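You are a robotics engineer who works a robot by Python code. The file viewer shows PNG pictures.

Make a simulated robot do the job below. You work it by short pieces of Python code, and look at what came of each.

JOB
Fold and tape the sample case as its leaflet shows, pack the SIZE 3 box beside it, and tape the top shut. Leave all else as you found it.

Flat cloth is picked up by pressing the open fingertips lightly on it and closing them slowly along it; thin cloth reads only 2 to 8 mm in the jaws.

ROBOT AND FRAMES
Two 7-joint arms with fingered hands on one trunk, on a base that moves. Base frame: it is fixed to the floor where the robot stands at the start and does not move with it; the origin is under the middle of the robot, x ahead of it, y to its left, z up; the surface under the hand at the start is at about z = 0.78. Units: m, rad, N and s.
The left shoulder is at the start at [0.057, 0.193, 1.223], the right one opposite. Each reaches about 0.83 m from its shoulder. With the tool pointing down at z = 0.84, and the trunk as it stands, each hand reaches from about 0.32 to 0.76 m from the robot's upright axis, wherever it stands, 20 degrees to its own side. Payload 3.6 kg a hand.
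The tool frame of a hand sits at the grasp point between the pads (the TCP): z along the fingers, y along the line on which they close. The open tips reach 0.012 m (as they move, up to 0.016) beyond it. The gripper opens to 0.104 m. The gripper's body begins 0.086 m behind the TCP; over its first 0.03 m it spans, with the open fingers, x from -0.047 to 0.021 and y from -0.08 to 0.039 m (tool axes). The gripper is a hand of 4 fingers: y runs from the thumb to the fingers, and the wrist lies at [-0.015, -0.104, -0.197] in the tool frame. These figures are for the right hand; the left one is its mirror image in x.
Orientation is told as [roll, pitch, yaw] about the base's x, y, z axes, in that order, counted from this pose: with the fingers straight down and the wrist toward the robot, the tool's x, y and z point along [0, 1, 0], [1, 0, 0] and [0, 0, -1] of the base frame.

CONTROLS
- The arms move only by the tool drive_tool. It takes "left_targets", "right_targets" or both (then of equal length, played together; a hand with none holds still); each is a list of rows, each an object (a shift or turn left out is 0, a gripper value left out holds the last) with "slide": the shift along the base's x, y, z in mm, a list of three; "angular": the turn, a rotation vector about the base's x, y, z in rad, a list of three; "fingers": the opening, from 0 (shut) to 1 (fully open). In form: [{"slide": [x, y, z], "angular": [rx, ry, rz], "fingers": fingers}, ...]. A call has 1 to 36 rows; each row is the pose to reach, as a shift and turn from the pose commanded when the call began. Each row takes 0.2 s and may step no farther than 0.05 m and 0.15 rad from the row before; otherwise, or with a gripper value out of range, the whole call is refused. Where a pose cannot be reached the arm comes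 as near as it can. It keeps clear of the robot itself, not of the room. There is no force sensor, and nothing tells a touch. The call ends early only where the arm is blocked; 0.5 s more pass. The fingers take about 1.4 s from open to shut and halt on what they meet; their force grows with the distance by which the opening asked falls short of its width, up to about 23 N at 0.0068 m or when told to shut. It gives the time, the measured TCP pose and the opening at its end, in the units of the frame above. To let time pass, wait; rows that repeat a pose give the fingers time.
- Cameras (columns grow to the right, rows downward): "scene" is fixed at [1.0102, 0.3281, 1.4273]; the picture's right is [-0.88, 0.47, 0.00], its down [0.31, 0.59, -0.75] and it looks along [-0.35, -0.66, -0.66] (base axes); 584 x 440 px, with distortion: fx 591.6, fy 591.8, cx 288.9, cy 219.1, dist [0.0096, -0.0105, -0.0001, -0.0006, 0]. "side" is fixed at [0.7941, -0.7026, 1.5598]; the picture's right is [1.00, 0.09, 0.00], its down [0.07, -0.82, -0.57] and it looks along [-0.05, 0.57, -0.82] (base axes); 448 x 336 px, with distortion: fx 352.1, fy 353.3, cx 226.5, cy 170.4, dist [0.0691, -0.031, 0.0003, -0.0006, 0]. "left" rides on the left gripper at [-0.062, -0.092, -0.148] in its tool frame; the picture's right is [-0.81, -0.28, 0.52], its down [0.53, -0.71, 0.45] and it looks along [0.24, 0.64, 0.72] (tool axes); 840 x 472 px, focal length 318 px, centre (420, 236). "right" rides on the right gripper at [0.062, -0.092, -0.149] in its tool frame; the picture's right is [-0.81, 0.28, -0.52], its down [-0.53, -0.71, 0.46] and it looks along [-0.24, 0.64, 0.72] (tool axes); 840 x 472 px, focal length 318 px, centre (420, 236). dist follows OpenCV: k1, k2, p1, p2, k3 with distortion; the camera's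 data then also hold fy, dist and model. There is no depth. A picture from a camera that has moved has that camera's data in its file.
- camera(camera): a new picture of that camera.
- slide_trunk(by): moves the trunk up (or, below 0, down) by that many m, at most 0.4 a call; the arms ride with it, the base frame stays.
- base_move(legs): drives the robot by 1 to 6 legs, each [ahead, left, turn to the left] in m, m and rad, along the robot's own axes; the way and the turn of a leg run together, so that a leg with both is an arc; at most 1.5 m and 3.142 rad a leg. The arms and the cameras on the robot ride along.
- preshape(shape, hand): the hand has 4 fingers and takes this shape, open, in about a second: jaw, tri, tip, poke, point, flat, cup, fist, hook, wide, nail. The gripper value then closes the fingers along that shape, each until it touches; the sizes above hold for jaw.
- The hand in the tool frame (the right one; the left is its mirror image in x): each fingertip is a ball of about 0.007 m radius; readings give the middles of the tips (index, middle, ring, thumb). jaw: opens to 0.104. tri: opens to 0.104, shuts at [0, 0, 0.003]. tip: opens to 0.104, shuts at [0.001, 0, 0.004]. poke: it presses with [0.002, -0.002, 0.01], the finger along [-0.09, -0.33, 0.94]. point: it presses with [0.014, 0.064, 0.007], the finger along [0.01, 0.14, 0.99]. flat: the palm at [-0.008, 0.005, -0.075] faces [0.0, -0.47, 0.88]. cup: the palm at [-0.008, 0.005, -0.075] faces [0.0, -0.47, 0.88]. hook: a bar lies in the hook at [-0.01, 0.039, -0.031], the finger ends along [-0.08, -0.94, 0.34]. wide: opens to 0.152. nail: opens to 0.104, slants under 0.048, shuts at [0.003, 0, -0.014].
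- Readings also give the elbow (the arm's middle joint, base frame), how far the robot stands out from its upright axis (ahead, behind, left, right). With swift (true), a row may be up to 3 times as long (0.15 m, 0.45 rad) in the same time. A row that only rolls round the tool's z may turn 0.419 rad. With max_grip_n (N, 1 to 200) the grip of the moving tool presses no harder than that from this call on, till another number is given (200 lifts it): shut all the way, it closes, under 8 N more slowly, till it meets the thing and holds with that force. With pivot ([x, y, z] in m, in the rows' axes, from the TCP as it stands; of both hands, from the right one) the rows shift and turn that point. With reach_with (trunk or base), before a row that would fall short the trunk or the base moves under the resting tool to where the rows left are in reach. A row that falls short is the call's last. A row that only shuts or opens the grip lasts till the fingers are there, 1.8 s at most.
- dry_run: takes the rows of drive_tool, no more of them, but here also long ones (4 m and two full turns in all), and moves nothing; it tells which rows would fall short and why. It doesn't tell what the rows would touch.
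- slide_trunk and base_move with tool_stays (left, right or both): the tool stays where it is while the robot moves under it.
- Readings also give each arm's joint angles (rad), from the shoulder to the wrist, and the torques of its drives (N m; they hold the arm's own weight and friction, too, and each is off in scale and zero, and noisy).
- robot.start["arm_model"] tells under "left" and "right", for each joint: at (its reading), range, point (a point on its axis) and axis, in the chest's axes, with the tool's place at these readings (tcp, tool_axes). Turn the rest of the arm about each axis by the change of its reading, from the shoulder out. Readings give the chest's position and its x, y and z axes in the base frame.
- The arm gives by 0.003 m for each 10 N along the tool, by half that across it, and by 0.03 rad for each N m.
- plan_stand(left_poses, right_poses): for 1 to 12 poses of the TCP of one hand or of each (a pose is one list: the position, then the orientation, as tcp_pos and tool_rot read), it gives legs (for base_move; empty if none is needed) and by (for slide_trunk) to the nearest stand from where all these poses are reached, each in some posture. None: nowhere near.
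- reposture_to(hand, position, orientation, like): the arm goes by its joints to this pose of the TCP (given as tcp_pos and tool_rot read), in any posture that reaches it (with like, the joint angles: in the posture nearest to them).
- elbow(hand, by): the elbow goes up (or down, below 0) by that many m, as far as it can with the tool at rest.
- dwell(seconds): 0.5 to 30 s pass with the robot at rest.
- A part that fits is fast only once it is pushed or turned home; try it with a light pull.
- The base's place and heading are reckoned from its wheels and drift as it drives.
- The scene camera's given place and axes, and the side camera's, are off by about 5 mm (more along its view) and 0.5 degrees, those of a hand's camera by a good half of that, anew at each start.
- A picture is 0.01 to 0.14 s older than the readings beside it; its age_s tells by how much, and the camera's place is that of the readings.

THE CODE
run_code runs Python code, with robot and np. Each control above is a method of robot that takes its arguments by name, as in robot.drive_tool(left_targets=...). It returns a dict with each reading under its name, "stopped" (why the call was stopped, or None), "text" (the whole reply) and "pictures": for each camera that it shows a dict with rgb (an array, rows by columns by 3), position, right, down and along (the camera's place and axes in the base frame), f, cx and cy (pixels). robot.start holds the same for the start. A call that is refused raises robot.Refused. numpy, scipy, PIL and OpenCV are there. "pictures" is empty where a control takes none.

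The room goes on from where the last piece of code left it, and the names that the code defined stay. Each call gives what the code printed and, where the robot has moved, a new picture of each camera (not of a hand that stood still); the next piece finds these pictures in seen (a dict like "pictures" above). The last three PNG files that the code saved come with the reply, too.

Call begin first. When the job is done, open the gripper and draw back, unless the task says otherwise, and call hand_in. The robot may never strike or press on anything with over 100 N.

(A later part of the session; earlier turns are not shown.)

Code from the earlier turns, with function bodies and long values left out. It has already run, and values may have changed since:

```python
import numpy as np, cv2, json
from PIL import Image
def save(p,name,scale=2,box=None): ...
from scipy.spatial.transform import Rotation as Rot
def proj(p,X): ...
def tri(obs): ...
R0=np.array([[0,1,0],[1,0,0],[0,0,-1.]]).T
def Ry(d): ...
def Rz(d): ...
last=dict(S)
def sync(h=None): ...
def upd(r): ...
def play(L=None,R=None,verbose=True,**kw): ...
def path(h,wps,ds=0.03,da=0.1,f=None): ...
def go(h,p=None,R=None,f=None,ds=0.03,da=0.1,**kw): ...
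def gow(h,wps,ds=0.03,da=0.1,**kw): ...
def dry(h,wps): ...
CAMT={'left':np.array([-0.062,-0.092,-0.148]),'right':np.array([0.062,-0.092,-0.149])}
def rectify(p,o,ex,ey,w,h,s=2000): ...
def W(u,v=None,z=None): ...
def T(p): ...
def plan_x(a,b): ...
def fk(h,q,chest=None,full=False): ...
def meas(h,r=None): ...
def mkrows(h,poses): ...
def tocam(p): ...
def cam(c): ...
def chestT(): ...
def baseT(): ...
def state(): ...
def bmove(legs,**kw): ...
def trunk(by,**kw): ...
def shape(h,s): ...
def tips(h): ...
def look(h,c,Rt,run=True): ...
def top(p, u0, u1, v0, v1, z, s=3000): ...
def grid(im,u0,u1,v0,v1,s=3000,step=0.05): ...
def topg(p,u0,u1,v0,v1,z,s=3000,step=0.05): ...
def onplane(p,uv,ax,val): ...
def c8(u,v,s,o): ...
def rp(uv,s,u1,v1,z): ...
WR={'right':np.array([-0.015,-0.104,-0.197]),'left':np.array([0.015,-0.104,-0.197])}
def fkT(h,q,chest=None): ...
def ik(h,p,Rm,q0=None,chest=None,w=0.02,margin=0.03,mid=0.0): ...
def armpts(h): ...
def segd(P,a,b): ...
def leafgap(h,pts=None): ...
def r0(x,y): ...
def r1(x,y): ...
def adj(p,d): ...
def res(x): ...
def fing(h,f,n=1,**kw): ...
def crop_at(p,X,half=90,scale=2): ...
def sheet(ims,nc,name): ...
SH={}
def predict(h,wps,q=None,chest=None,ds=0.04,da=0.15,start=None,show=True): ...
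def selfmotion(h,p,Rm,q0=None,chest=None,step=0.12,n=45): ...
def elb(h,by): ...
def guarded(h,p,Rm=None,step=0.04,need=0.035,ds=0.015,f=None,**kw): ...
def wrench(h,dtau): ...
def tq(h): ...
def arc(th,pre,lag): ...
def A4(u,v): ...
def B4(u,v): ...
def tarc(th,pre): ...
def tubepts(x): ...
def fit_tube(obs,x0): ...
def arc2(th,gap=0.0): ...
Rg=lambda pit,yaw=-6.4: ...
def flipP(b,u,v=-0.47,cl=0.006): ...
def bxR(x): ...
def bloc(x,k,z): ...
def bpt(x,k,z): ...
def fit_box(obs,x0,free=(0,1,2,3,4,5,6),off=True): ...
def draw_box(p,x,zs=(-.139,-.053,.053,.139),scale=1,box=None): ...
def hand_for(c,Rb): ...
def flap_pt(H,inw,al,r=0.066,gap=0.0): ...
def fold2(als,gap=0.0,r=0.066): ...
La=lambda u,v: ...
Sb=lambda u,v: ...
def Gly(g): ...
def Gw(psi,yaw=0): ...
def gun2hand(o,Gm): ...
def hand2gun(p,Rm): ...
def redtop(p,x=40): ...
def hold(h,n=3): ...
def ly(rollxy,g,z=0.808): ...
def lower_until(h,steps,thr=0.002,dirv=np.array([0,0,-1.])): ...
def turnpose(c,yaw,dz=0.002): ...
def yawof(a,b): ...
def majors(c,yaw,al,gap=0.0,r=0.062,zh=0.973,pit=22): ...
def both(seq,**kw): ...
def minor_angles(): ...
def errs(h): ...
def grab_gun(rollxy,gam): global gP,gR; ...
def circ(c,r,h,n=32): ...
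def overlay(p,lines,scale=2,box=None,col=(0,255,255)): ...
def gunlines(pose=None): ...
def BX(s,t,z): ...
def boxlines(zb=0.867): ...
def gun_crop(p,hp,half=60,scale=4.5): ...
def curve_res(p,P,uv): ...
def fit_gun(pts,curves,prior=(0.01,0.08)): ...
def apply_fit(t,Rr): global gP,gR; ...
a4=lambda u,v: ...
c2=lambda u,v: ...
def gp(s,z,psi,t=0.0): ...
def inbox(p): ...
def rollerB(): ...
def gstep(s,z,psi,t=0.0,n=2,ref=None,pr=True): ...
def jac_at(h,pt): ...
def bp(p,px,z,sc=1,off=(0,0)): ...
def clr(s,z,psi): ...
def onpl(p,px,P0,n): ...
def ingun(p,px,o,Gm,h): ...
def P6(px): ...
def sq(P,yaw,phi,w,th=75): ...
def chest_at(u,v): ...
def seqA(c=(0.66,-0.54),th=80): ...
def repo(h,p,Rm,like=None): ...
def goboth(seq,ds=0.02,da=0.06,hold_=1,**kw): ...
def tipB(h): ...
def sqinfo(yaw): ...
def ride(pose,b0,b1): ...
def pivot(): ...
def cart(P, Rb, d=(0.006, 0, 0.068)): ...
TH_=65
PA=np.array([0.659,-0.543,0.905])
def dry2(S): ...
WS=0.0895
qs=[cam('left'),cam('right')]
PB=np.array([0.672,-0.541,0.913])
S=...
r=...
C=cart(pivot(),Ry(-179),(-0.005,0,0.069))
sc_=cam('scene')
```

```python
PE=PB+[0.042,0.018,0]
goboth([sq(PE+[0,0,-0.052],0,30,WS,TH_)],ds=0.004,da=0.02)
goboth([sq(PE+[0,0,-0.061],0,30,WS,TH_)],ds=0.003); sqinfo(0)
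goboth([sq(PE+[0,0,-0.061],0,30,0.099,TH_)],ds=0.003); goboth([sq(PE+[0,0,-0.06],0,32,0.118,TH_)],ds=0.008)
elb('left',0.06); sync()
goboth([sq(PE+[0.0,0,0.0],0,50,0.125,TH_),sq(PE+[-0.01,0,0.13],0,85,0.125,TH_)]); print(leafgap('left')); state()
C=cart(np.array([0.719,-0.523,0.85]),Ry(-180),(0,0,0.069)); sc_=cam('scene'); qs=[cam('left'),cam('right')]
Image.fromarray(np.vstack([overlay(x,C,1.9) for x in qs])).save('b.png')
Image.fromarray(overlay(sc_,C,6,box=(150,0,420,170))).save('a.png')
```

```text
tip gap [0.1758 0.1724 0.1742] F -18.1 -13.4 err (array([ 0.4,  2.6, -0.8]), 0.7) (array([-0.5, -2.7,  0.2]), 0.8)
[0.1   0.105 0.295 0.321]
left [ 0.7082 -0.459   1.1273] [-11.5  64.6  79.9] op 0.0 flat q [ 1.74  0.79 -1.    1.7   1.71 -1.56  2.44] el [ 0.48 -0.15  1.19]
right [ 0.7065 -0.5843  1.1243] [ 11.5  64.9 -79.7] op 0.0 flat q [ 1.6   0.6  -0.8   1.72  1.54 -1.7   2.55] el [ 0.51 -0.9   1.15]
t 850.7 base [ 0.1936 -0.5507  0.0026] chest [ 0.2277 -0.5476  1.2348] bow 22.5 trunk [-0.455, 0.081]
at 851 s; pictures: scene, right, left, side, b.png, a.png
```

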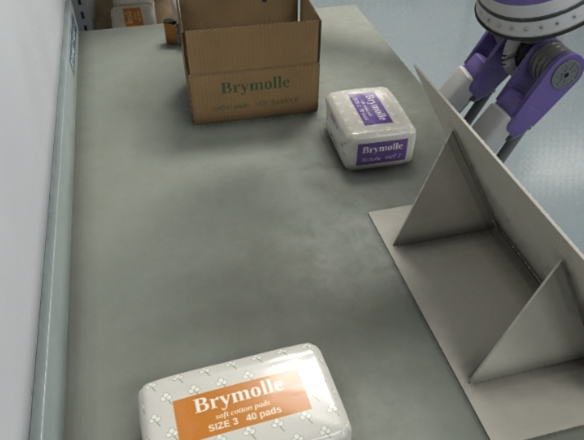

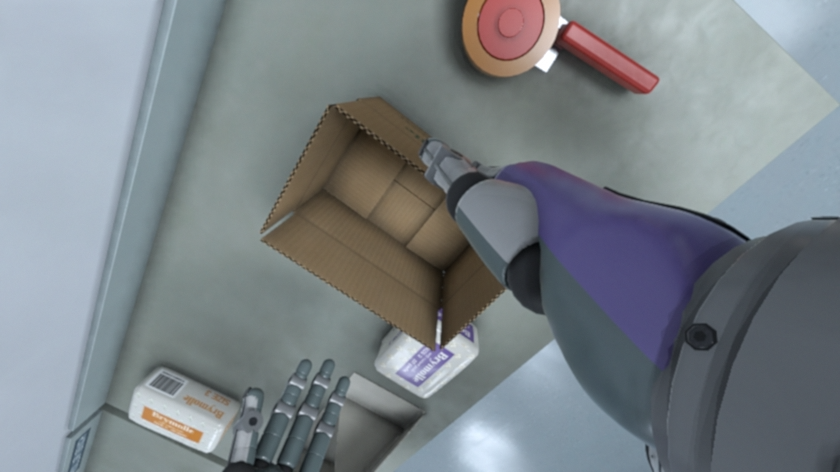

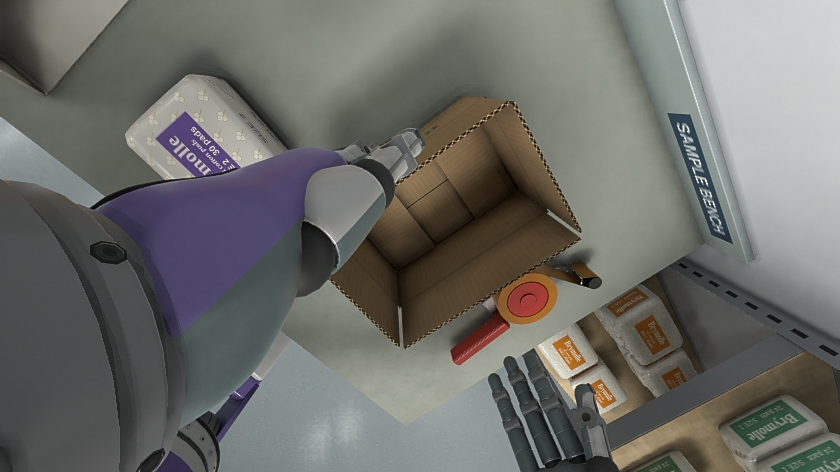

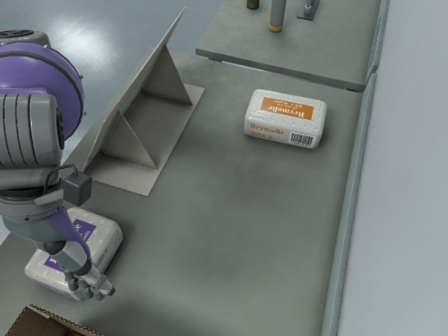

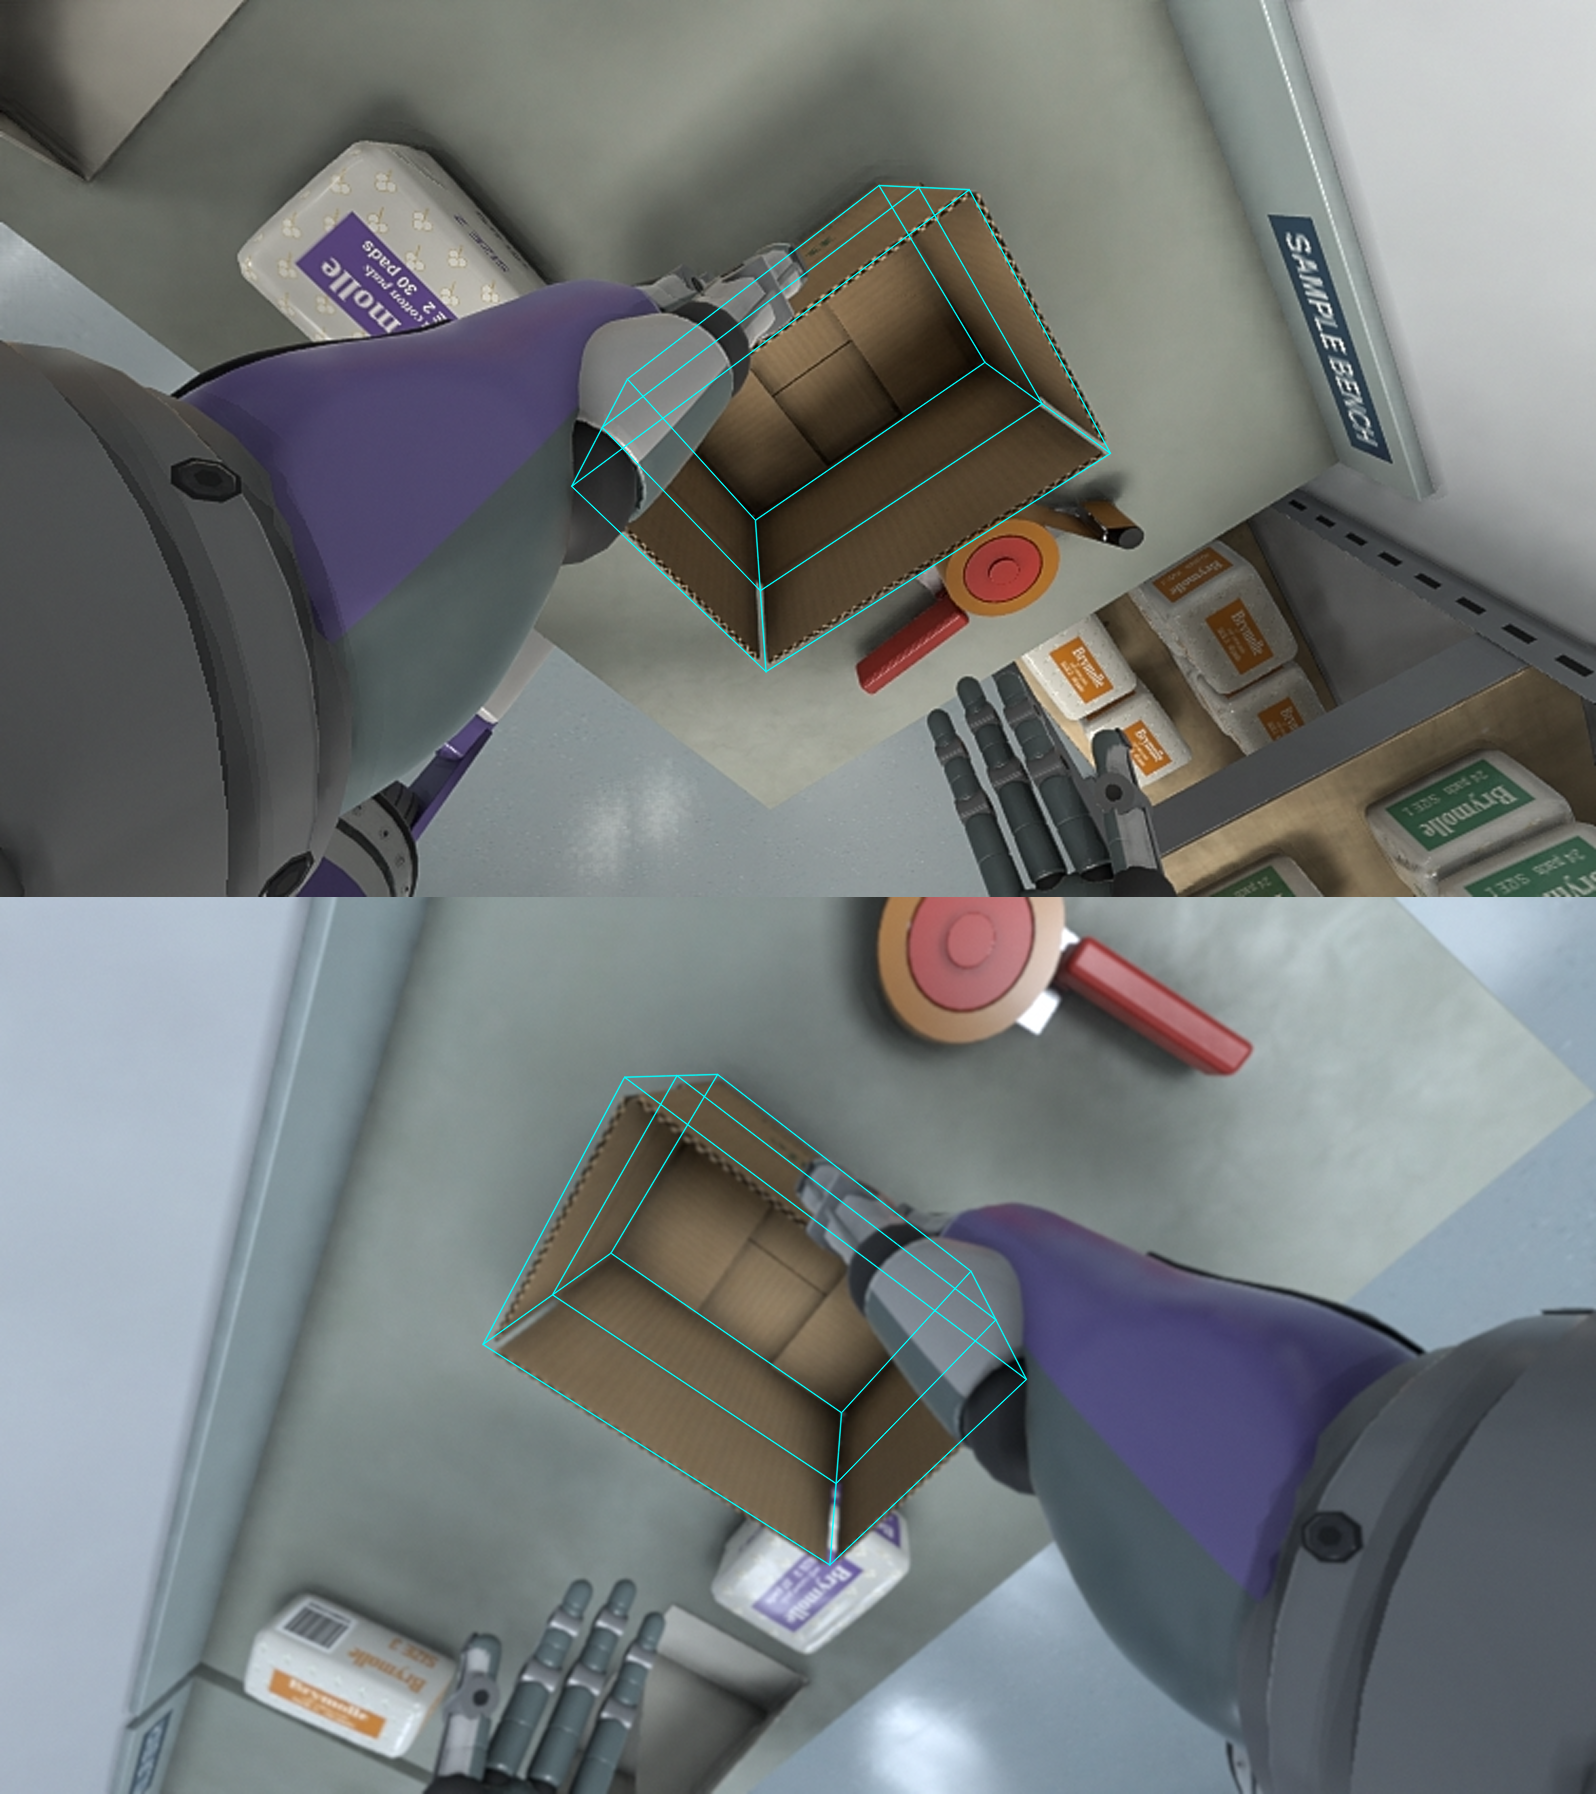

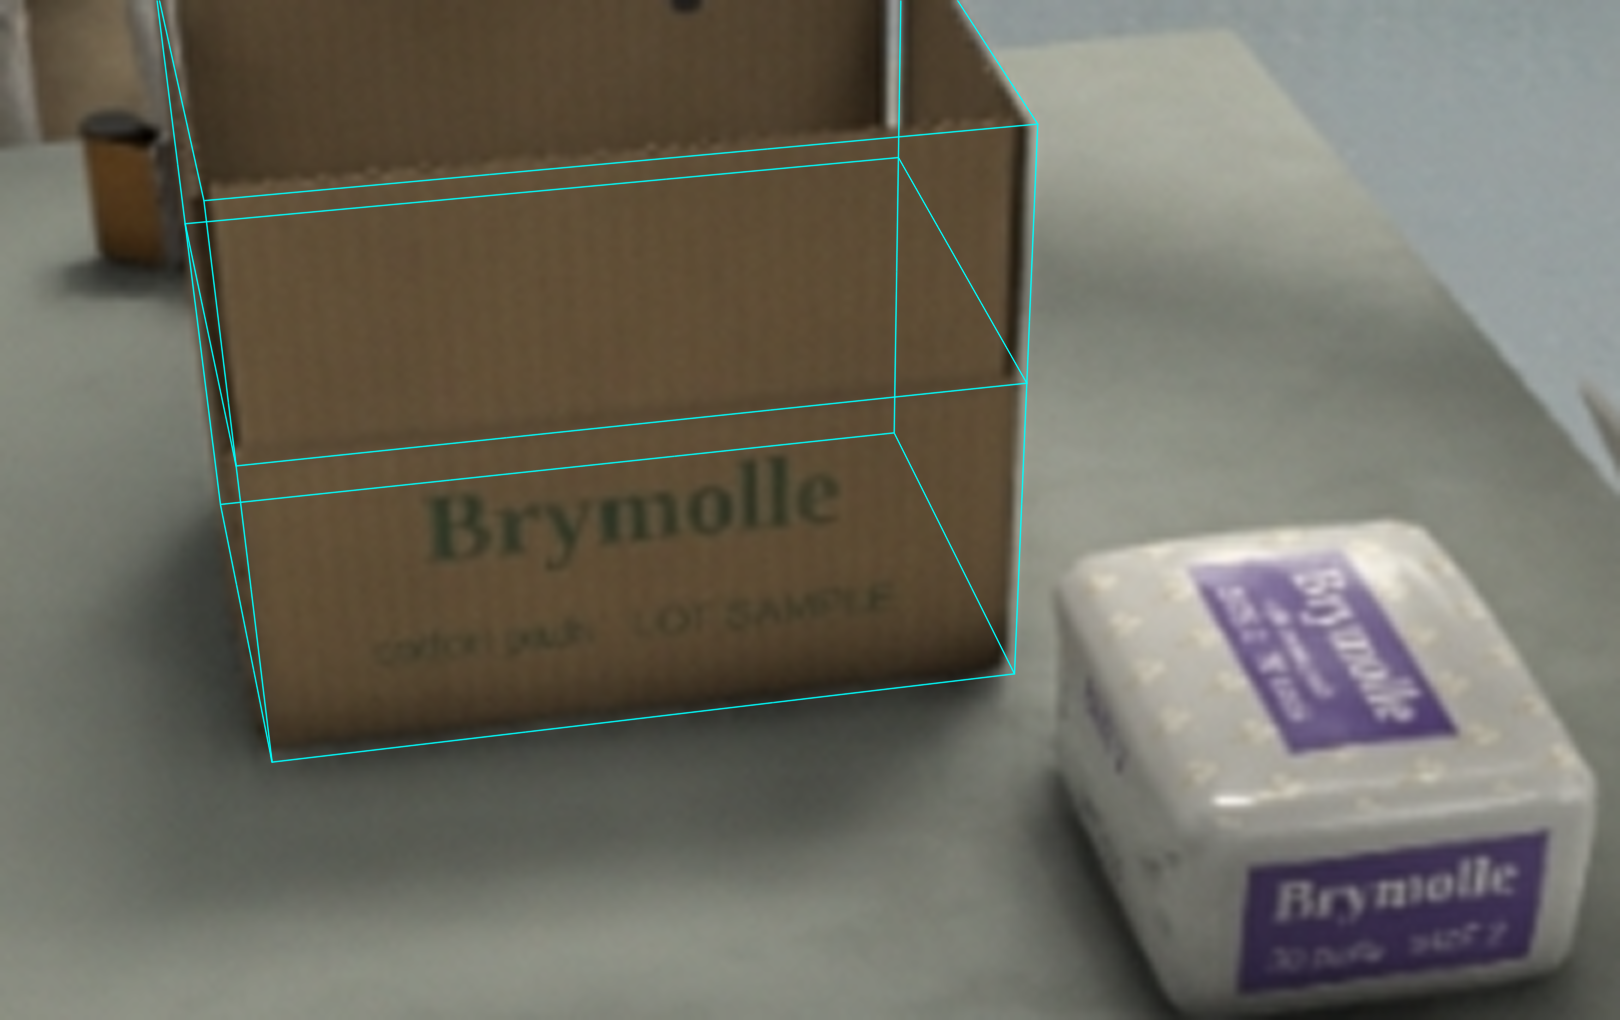

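```python
cb=np.array([0.718,-0.521,0]); yb=0.0
def Rpk(yaw,tilt,roll): return Rz(yaw)@Ry(-tilt)@Rz(-90)@Ry(roll)@R0
PK=np.array([0.860,0.2305,0.842])
for bu,bv in [(0.22,0.0),(0.22,0.06)]:
  for tilt,roll in [(10,8),(18,8),(25,8)]:
    ch=chest_at(bu,bv); Rm=Rpk(3.7,tilt,roll); q,ep,er,el=ik('left',PK,Rm,np.array([1.9,0.5,-1.9,0.8,2.4,-0.9,-1.2]),ch)
    sm=selfmotion('left',PK,Rm,q,ch); sh=fk('left',q,ch,True)[2][1]
    print(bu,bv,tilt,roll,'err',round(ep,3),'q',q.round(2),'el',el.round(2),leafgap('left',(sh,el,PK+Rm@WR['left'],PK+Rm@CAMT['left'],PK)),
      [(round(e[2],2),leafgap('left',(sh,e,PK+Rm@WR['left'],PK+Rm@CAMT['left'],PK))[:2].min()) for _,e in sm[::max(1,len(sm)//5)]])
print({k:np.round(v,3).tolist() for k,v in SH.items() if k[0]=='wide'})
```

```text
0.22 0.0 10 8 err 0.0 q [ 1.72  0.39 -1.84  0.44  2.37 -1.05 -1.76] el [0.56 0.29 1.15] [0.037 0.038 0.229 0.19 ] [(np.float64(1.16), np.float64(0.049)), (np.float64(1.13), np.float64(0.023)), (np.float64(1.11), np.float64(-0.001)), (np.float64(1.1), np.float64(-0.009)), (np.float64(1.12), np.float64(0.009)), (np.float64(1.15), np.float64(0.039))]
0.22 0.0 18 8 err 0.0 q [ 1.75  0.57 -1.88  0.83  2.29 -0.77 -1.67] el [0.54 0.34 1.16] [0.057 0.045 0.2   0.175] [(np.float64(1.19), np.float64(0.067)), (np.float64(1.14), np.float64(0.026)), (np.float64(1.07), np.float64(-0.032)), (np.float64(1.04), np.float64(-0.05)), (np.float64(1.07), np.float64(-0.035)), (np.float64(1.14), np.float64(0.033))]
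0.22 0.0 25 8 err 0.0 q [ 1.76  0.66 -1.9   1.02  2.23 -0.58 -1.65] el [0.53 0.37 1.17] [0.073 0.044 0.175 0.167] [(np.float64(1.2), np.float64(0.066)), (np.float64(1.15), np.float64(0.032)), (np.float64(1.07), np.float64(-0.024)), (np.float64(1.02), np.float64(-0.055)), (np.float64(1.04), np.float64(-0.055)), (np.float64(1.12), np.float64(0.012))]
0.22 0.06 10 8 err 0.0 q [ 1.75  0.36 -1.89  0.6   2.33 -0.94 -1.59] el [0.57 0.34 1.15] [0.05  0.05  0.229 0.19 ] [(np.float64(1.17), np.float64(0.065)), (np.float64(1.13), np.float64(0.03)), (np.float64(1.09), np.float64(-0.016)), (np.float64(1.08), np.float64(-0.031)), (np.float64(1.1), np.float64(-0.005)), (np.float64(1.15), np.float64(0.044))]
0.22 0.06 18 8 err 0.0 q [ 1.79  0.49 -1.94  0.91  2.24 -0.68 -1.51] el [0.55 0.38 1.17] [0.079 0.064 0.2   0.175] [(np.float64(1.2), np.float64(0.081)), (np.float64(1.14), np.float64(0.048)), (np.float64(1.07), np.float64(-0.008)), (np.float64(1.03), np.float64(-0.049)), (np.float64(1.06), np.float64(-0.042)), (np.float64(1.14), np.float64(0.029))]
0.22 0.06 25 8 err 0.0 q [ 1.81  0.57 -1.99  1.09  2.15 -0.48 -1.45] el [0.54 0.4  1.17] [0.096 0.065 0.175 0.167] [(np.float64(1.21), np.float64(0.08)), (np.float64(1.16), np.float64(0.059)), (np.float64(1.09), np.float64(0.019)), (np.float64(1.02), np.float64(-0.035)), (np.float64(1.01), np.float64(-0.055))]
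{('wide', 1): [[-0.006, 0.081, -0.013], [0.012, 0.079, -0.011], [0.028, 0.08, -0.014], [-0.0, -0.08, -0.012]], ('wide', 0.8): [[-0.006, 0.062, -0.0], [0.011, 0.067, -0.001], [0.027, 0.069, -0.006], [0.0, -0.059, 0.0]], ('wide', 0): [[-0.006, 0.004, 0.005], [0.011, 0.003, 0.004], [0.028, 0.003, 0.001], [-0.0, -0.007, 0.004]]}
at 851 s; pictures: none, as the robot has not moved
```

```python
go('right',[0.66,-0.76,1.25]); elb('right',0.06); sync('right')
go('left',[0.69,-0.38,1.2])
RP=Rpk(3.7,16,8)
pL=np.array([0.74,-0.38,1.16]); qL=ik('left',pL,RP,np.array([2.2,0.9,-1.7,1.4,2.2,-1.1,-1.0]))[0]; print(qL)
repo('left',pL,RP,like=qL); shape('left','wide'); sync(); state()
print([np.round(x,2) for x in armpts('left')],[np.round(x,2) for x in armpts('right')])
```

```text
right at [ 0.6591 -0.7601  1.2494] err mm [-0.9 -0.1 -0.6] deg [ 0.5  0.1 -0.1] op 0.0
left at [ 0.6899 -0.381   1.2009] err mm [-0.1 -1.   0.9] deg [-0.   0.1  0.3] op 0.0
[ 2.3869  0.8362 -1.7402  1.5546  2.0403 -1.1798 -0.8898]
left at [ 0.7395 -0.379   1.1607] err [-0.0005  0.001   0.0007] q [ 2.28  0.84 -1.62  1.55  1.96 -1.22 -0.86] el [ 0.46 -0.14  1.3 ]
left [ 0.7401 -0.3809  1.1603] [ 16.2   7.7 -83.9] op 0.1277 wide q [ 2.28  0.84 -1.62  1.55  1.96 -1.22 -0.86] el [ 0.46 -0.14  1.31]
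right [ 0.6595 -0.7602  1.2494] [ 11.9  64.7 -79.3] op 0.0 flat q [ 2.39  1.12 -1.53  1.62  2.17 -1.64  2.2 ] el [ 0.39 -1.01  1.3 ]
t 860.7 base [ 0.1936 -0.5507  0.0026] chest [ 0.2257 -0.5468  1.2402] bow 22.0 trunk [-0.46, 0.077]
[array([ 0.24, -0.35,  1.23]), array([ 0.46, -0.14,  1.31]), array([ 0.69, -0.31,  1.37]), array([ 0.63, -0.32,  1.3 ]), array([ 0.74, -0.38,  1.16])] [array([ 0.24, -0.74,  1.23]), array([ 0.39, -1.01,  1.3 ]), array([ 0.63, -0.9 ,  1.42]), array([ 0.71, -0.86,  1.4 ]), array([ 0.66, -0.76,  1.25])]
at 861 s; pictures: scene, right, left, side
```

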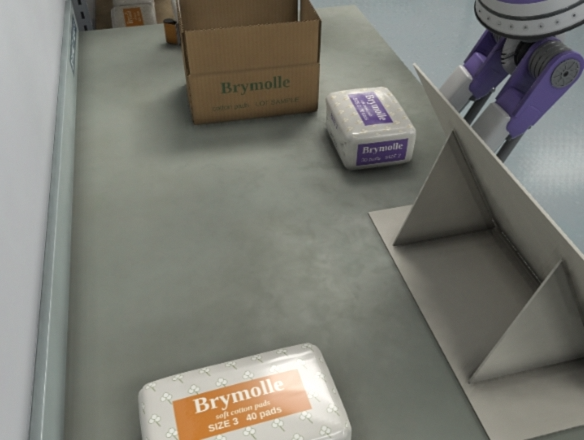

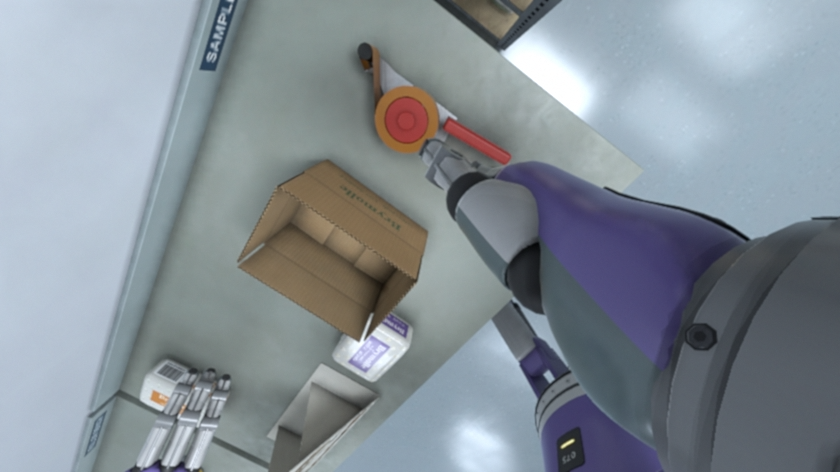

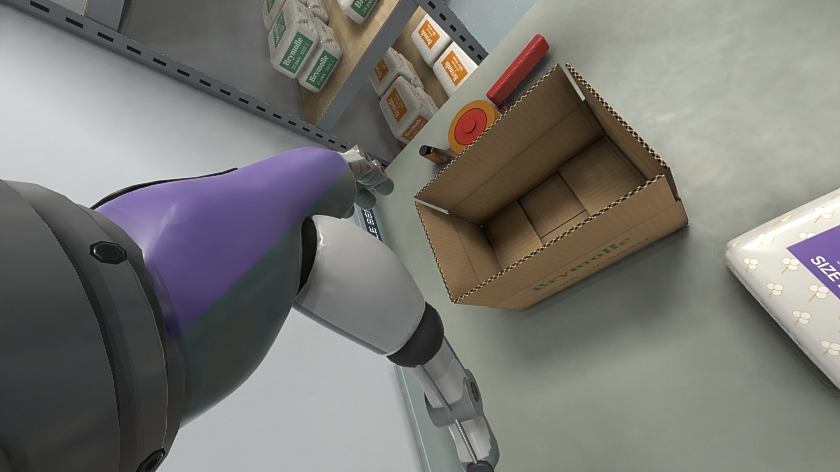

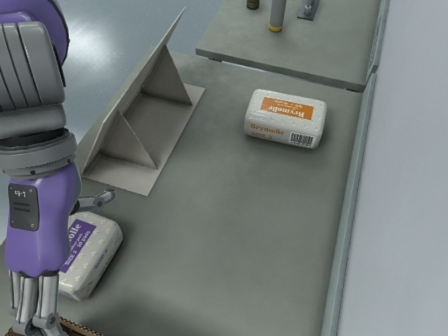

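```python
bmove([[0.0,0.45,0]]); print(baseT())
b=baseT(); d=Rz(-np.degrees(b[2]))@np.array([0.213-b[0],0.065-b[1],0]); bmove([[float(d[0]),float(d[1]),float(-b[2])]]); state(); print(leafgap('left'),leafgap('right'))
def packlines(c,yaw,L=0.105,Wd=0.065,zs=(0.781,0.858)):
    return [np.array([np.r_[c[:2],z]+Rz(yaw)@np.array([s,t,0]) for s,t in[(L,Wd),(-L,Wd),(-L,-Wd),(L,-Wd),(L,Wd)]]) for z in zs]
ps={c:cam(c) for c in('scene','side','left')}
Image.fromarray(overlay(ps['left'],packlines(PK,3.7),2)).save('b.png')
```

```text
[ 0.1855 -0.1029  0.0146]
left [0.7645 0.2312 1.1596] [ 16.1   7.8 -84. ] op 0.1518 wide q [ 2.28  0.84 -1.62  1.55  1.96 -1.22 -0.86] el [0.49 0.47 1.31]
right [ 0.6833 -0.1481  1.2497] [ 11.9  64.7 -79.3] op 0.0 flat q [ 2.39  1.12 -1.53  1.62  2.17 -1.64  2.2 ] el [ 0.42 -0.4   1.3 ]
t 867.7 base [0.2139 0.0622 0.0006] chest [0.2482 0.0641 1.24  ] bow 22.0 trunk [-0.46, 0.077]
[0.226 0.242 0.189 0.241] [0.267 0.325 0.193 0.386]
at 868 s; pictures: scene, right, left, side, b.png
```

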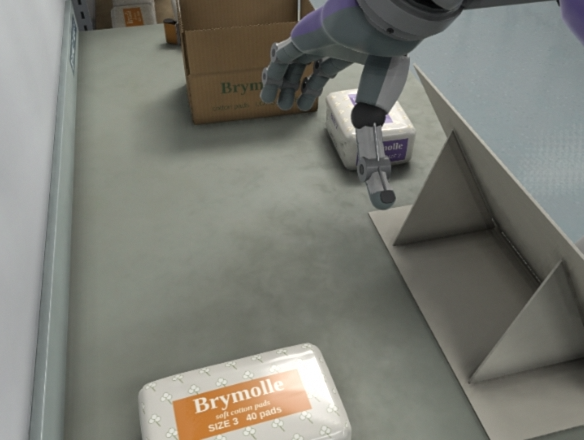

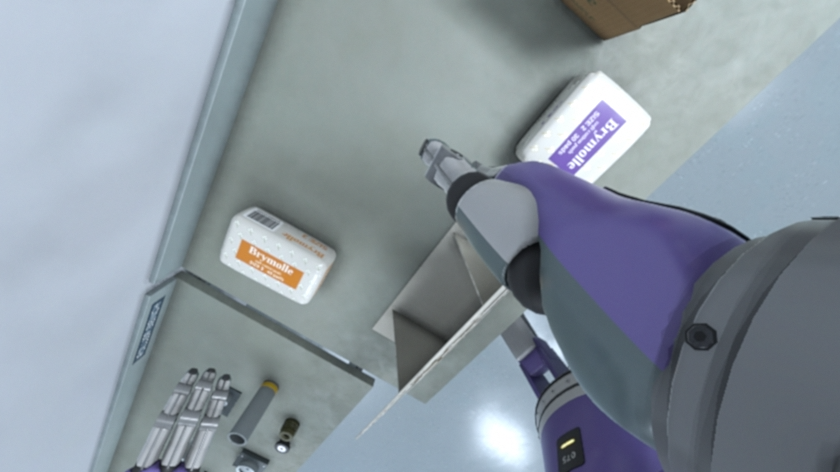

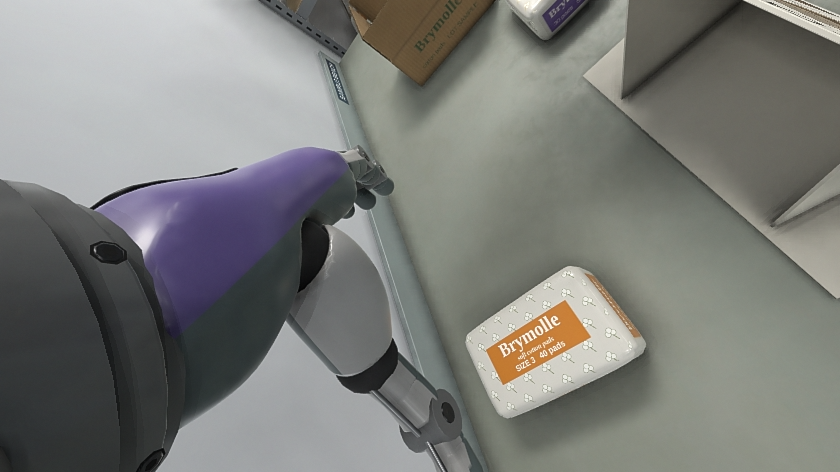

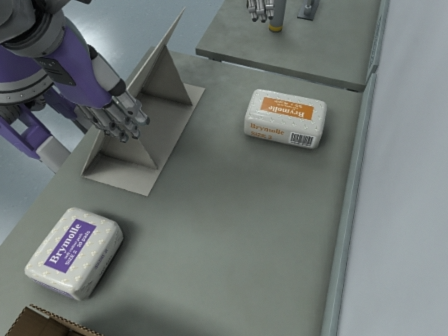

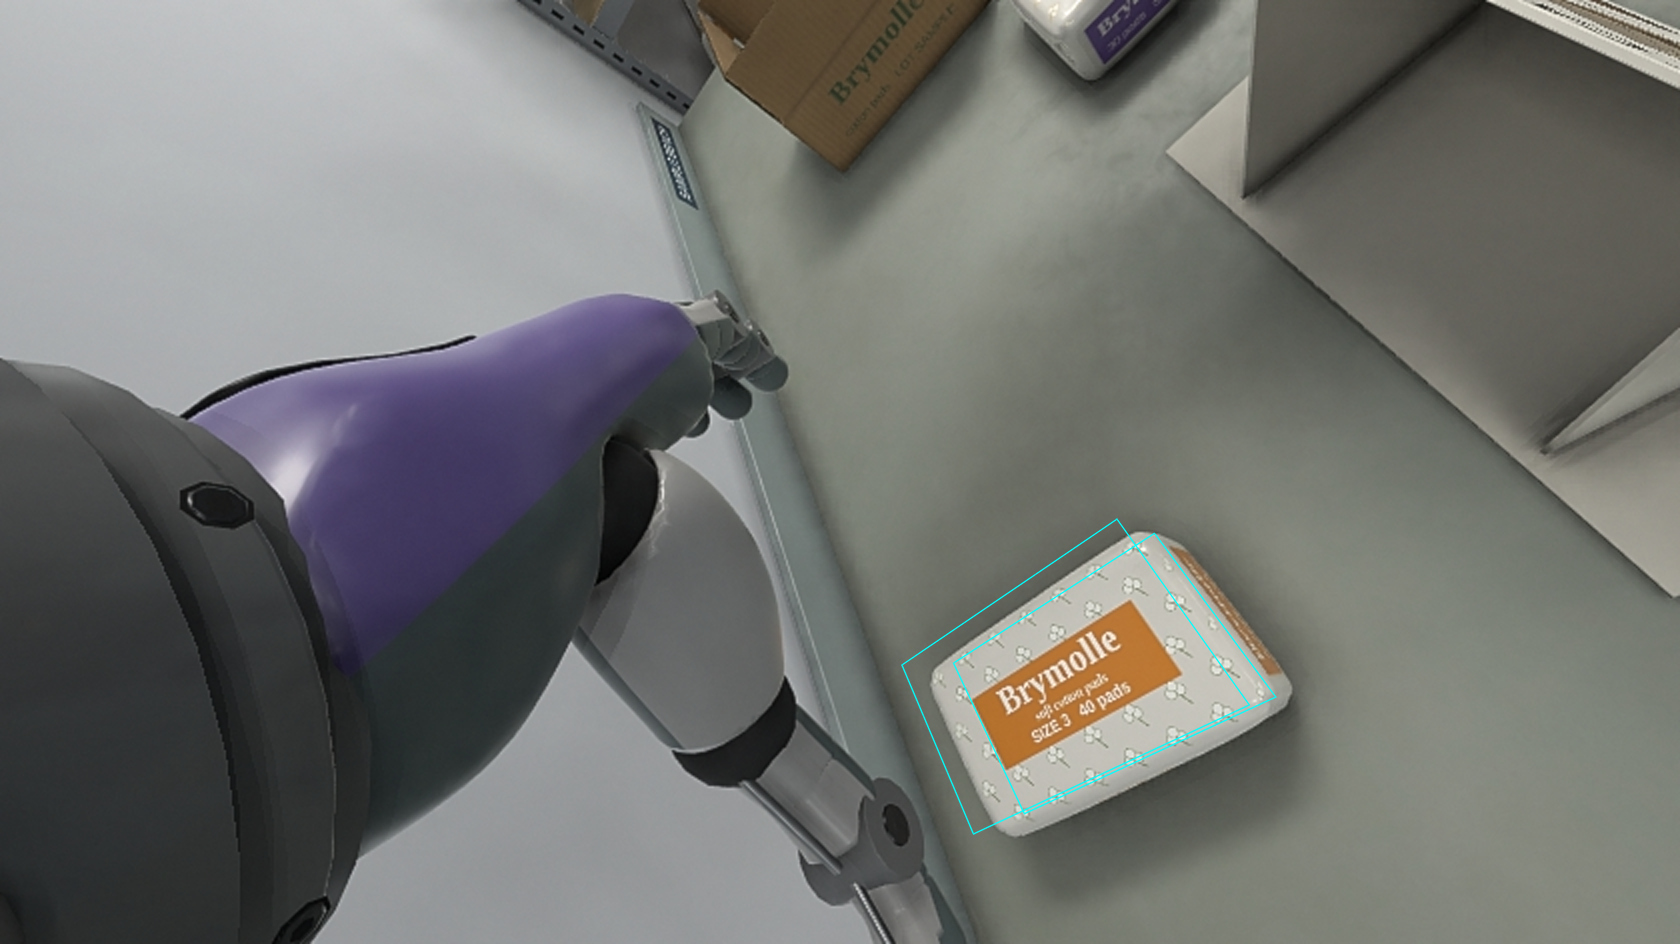

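```python
vA=ps['left']
guarded('left',[0.81,0.245,0.99],RP,f=1.0); vB=cam('left'); vR=cam('right')
from scipy.spatial import ConvexHull
from scipy.optimize import least_squares
_d=Rot.random(400,random_state=1).apply([0,0,1.])
def rbox(x):
    u,v,yaw,L,Wd,H,r=x; sg=np.sign(_d); P=sg*[L-r,Wd-r,H/2-r]+r*_d
    return P@Rz(yaw).T+[u,v,0.781+H/2]
def sil(p,x):
    uv=proj(p,rbox(x)); h=ConvexHull(uv); return uv[h.vertices],h.equations
x0=np.array([0.845,0.24,3.7,0.105,0.065,0.078,0.014])
Image.fromarray(np.vstack([overlay(vB,packlines(x0,3.7),2)])).save('b.png')
save(vA,'a.png',6,box=(440,240,680,440)); print(last['left_fingertips'])
```

```text
left at [0.8095 0.2433 0.9906] gap [0.169 0.143 0.185 0.138] q [ 1.98  0.78 -1.7   1.4   1.89 -0.95 -1.08]
[[-0.0058, 0.0818, -0.0147], [0.0111, 0.0838, -0.0131], [0.0267, 0.0841, -0.0168], [0.0004, -0.0837, -0.0161]]
at 873 s; pictures: scene, left, side, b.png, a.png
```

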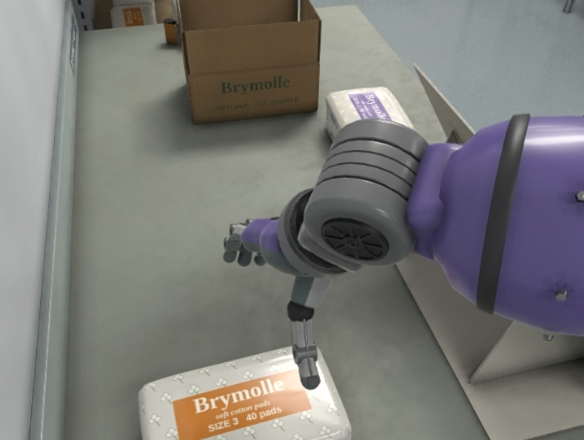

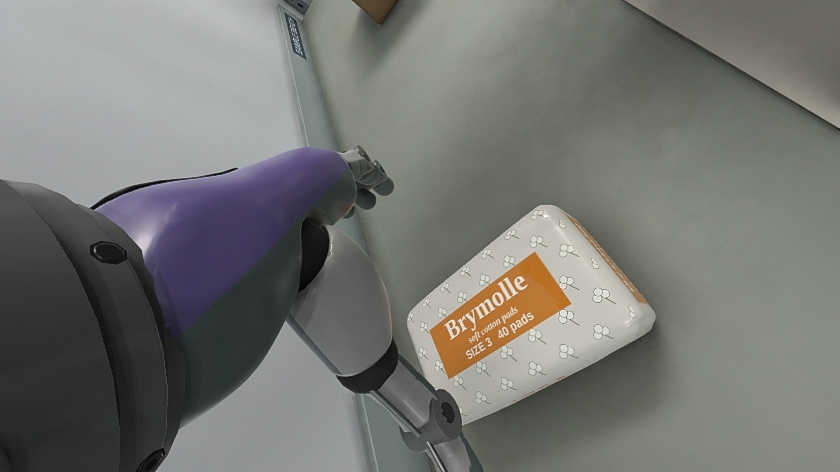

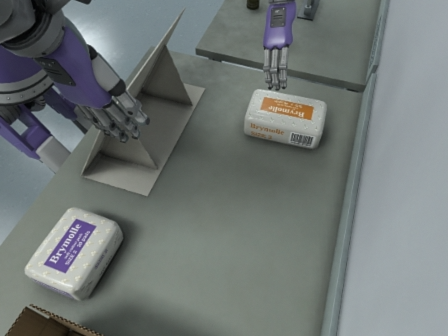

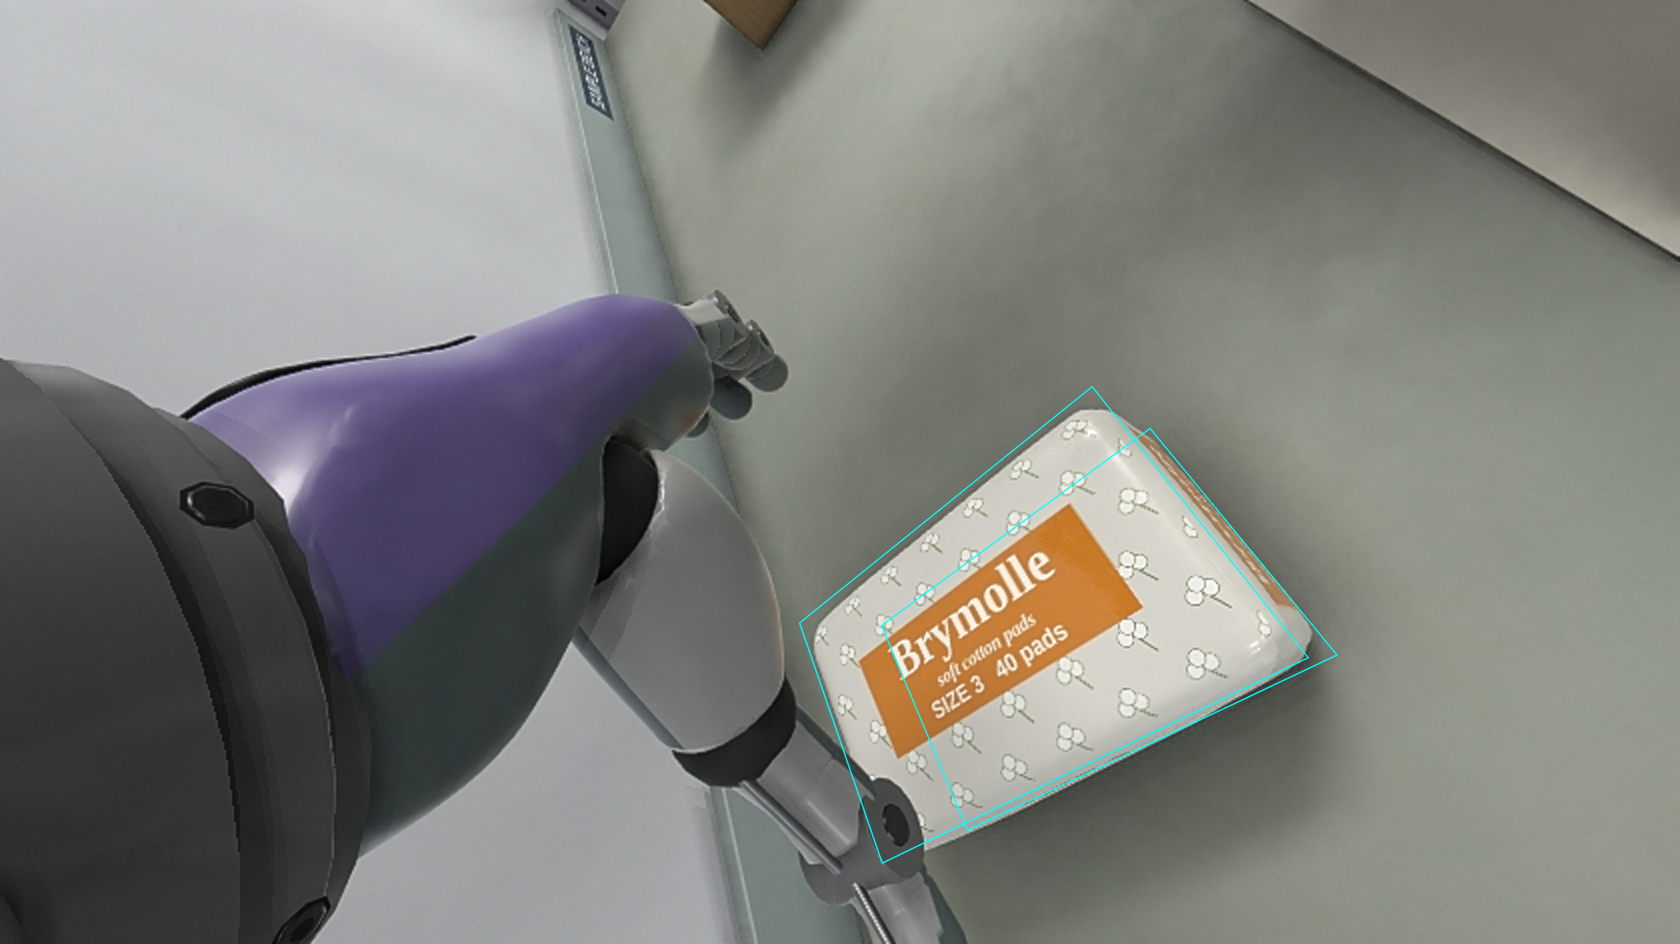

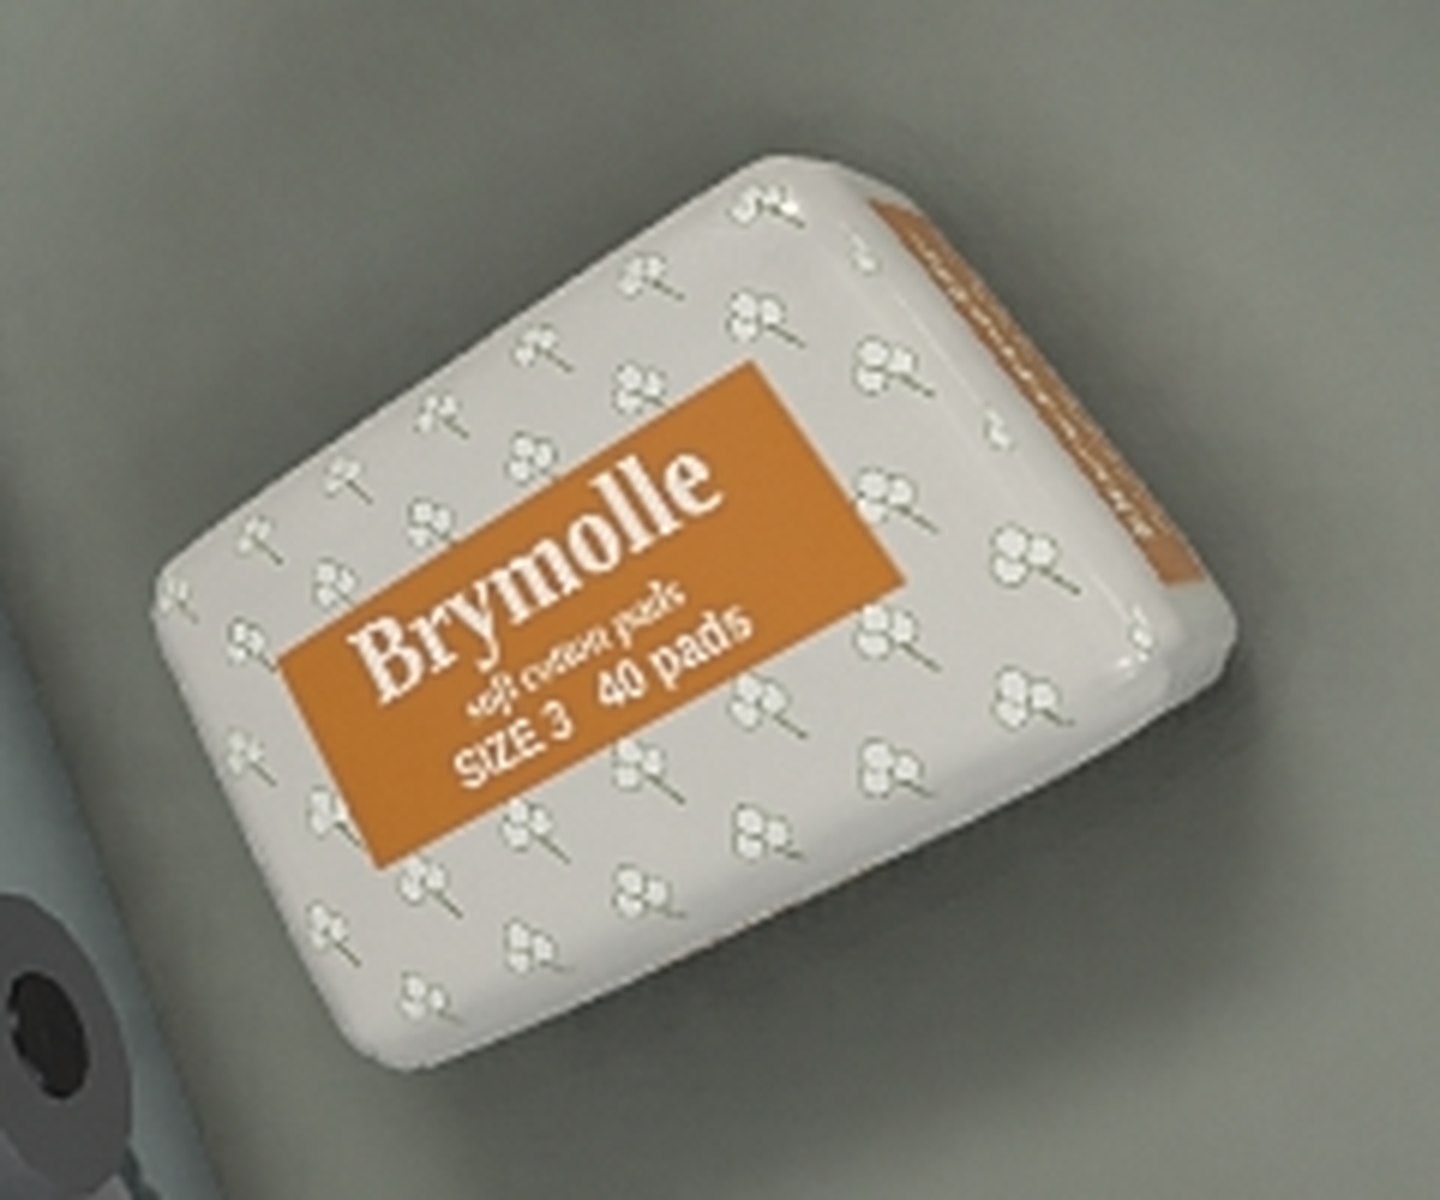

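```python
A_=[(155,590),(175,560),(350,438),(600,265),(765,157),(820,160),(910,200),(1060,390),(1232,615),(1225,680),(1050,780),(750,925),(420,1070),(365,1055),(250,830),(160,640)]
A_=[(440+(a+.5)/6-.5,240+(b+.5)/6-.5) for a,b in A_]
B_=[(814,635),(830,607),(950,512),(1075,412),(1105,410),(1140,430),(1230,530),(1311,632),(1303,665),(1150,745),(1000,815),(930,848),(835,720)]
B_=[((a+.5)/2-.5,(b+.5)/2-.5) for a,b in B_]
def res(x):
    o=[]
    for p,Q in((vA,A_),(vB,B_)):
        _,E=sil(p,x); o+=[(E[:,:2]@np.array(q_)+E[:,2]).max() for q_ in Q]
    return np.r_[o,(x[6]-0.015)/0.005,(x[5]-0.078)/0.003]
so=least_squares(res,x0,x_scale=[1e-3,1e-3,0.5,1e-3,1e-3,1e-3,1e-3]); xp=so.x; print(xp.round(4),so.fun.round(1))
labA=[(277,662),(752,360),(907,580),(380,870)]; labB=[(860,662),(1070,504),(1142,606),(898,759)]
Lb=[]
for a,b in zip(labA,labB):
    Lb.append(tri([vA,vB],[(440+(a[0]+.5)/6-.5,240+(a[1]+.5)/6-.5),((b[0]+.5)/2-.5,(b[1]+.5)/2-.5)]) if False else (bp(vA,a,0.858,6,(440,240)),bp(vB,b,0.858,2)))
Lb=np.array(Lb); print(Lb.round(4)[:,:,:2].tolist(),Lb.mean(0)); d=(Lb[0]+Lb[3]-Lb[1]-Lb[2]); print(np.degrees(np.arctan2(d[:,1],d[:,0])))
```

```text
[0.8459 0.241  4.4552 0.1067 0.0656 0.0816 0.0188] [-0.5 -1.1 -0.8 -0.4  0.2  0.2 -0.1 -0.3 -0.  -0.5  0.2  1.2  0.3  0.4 -0.9 -0.2 -0.7  1.5  0.3  0.3  0.   0.2  0.   0.1 -0.3  0.3 -1.2  0.   1.4  0.8  1.2]
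[[[0.9191, 0.2215], [0.9193, 0.2213]], [[0.7789, 0.2092], [0.779, 0.2091]], [[0.7743, 0.2605], [0.7747, 0.2601]], [[0.9146, 0.2727], [0.9157, 0.2728]]] [[0.8468 0.241  0.858 ]
 [0.8472 0.2408 0.858 ]]
[4.993  5.0541]
at 873 s; pictures: none, as the robot has not moved
```

```python
a,b,pts,axs=fkT('left',last['left_joint angles']); print('flange axis in tool',(b.T@axs[6]).round(3))
RP=Rpk(5,15,3); PKc=np.array([0.8465,0.241,0.821]); PG=np.array([0.846,0.241,0.827])
predict('left',[(PG+[0,0,0.08],RP),(PG,RP)]); dry('left',[(PG+[0,0,0.08],RP),(PG,RP)])
elb('left',0.04); sync('left')
ok=guarded('left',PG+[0,0,0.07],RP)
if ok: ok=guarded('left',PG+[0,0,0.03],RP,ds=0.01)
ps={c:cam(c) for c in('scene','side','left','right')}
save(ps['left'],'b.png',2); save(ps['right'],'c.png',6,box=(160,160,420,380)); print(tips('left'))
```

```text
flange axis in tool [ 0.    -0.602 -0.799]
left [0.846 0.241 0.907] err 0.000 q [ 1.76  0.63 -1.62  1.04  2.04 -0.89 -1.39] el [0.53 0.42 1.17] wr [0.8  0.33 1.11] leaf [0.107 0.09  0.191 0.138]
left [0.846 0.241 0.827] err 0.000 q [ 1.6   0.53 -1.59  0.83  2.09 -0.84 -1.58] el [0.54 0.39 1.13] wr [0.8  0.33 1.03] leaf [0.055 0.041 0.197 0.161]
every row is in reach
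left at [0.8458 0.2422 0.8957] gap [0.112 0.093 0.201 0.155] q [ 1.82  0.61 -1.83  1.    2.25 -0.81 -1.49]
left at [0.8445 0.2429 0.8575] gap [0.09  0.072 0.195 0.162] q [ 1.74  0.56 -1.83  0.91  2.29 -0.77 -1.58]
[[0.8434 0.16   0.8661]
 [0.8602 0.1596 0.8688]
 [0.8743 0.1604 0.8765]
 [0.8323 0.3249 0.8773]]
at 878 s; pictures: scene, left, side, b.png, c.png
```

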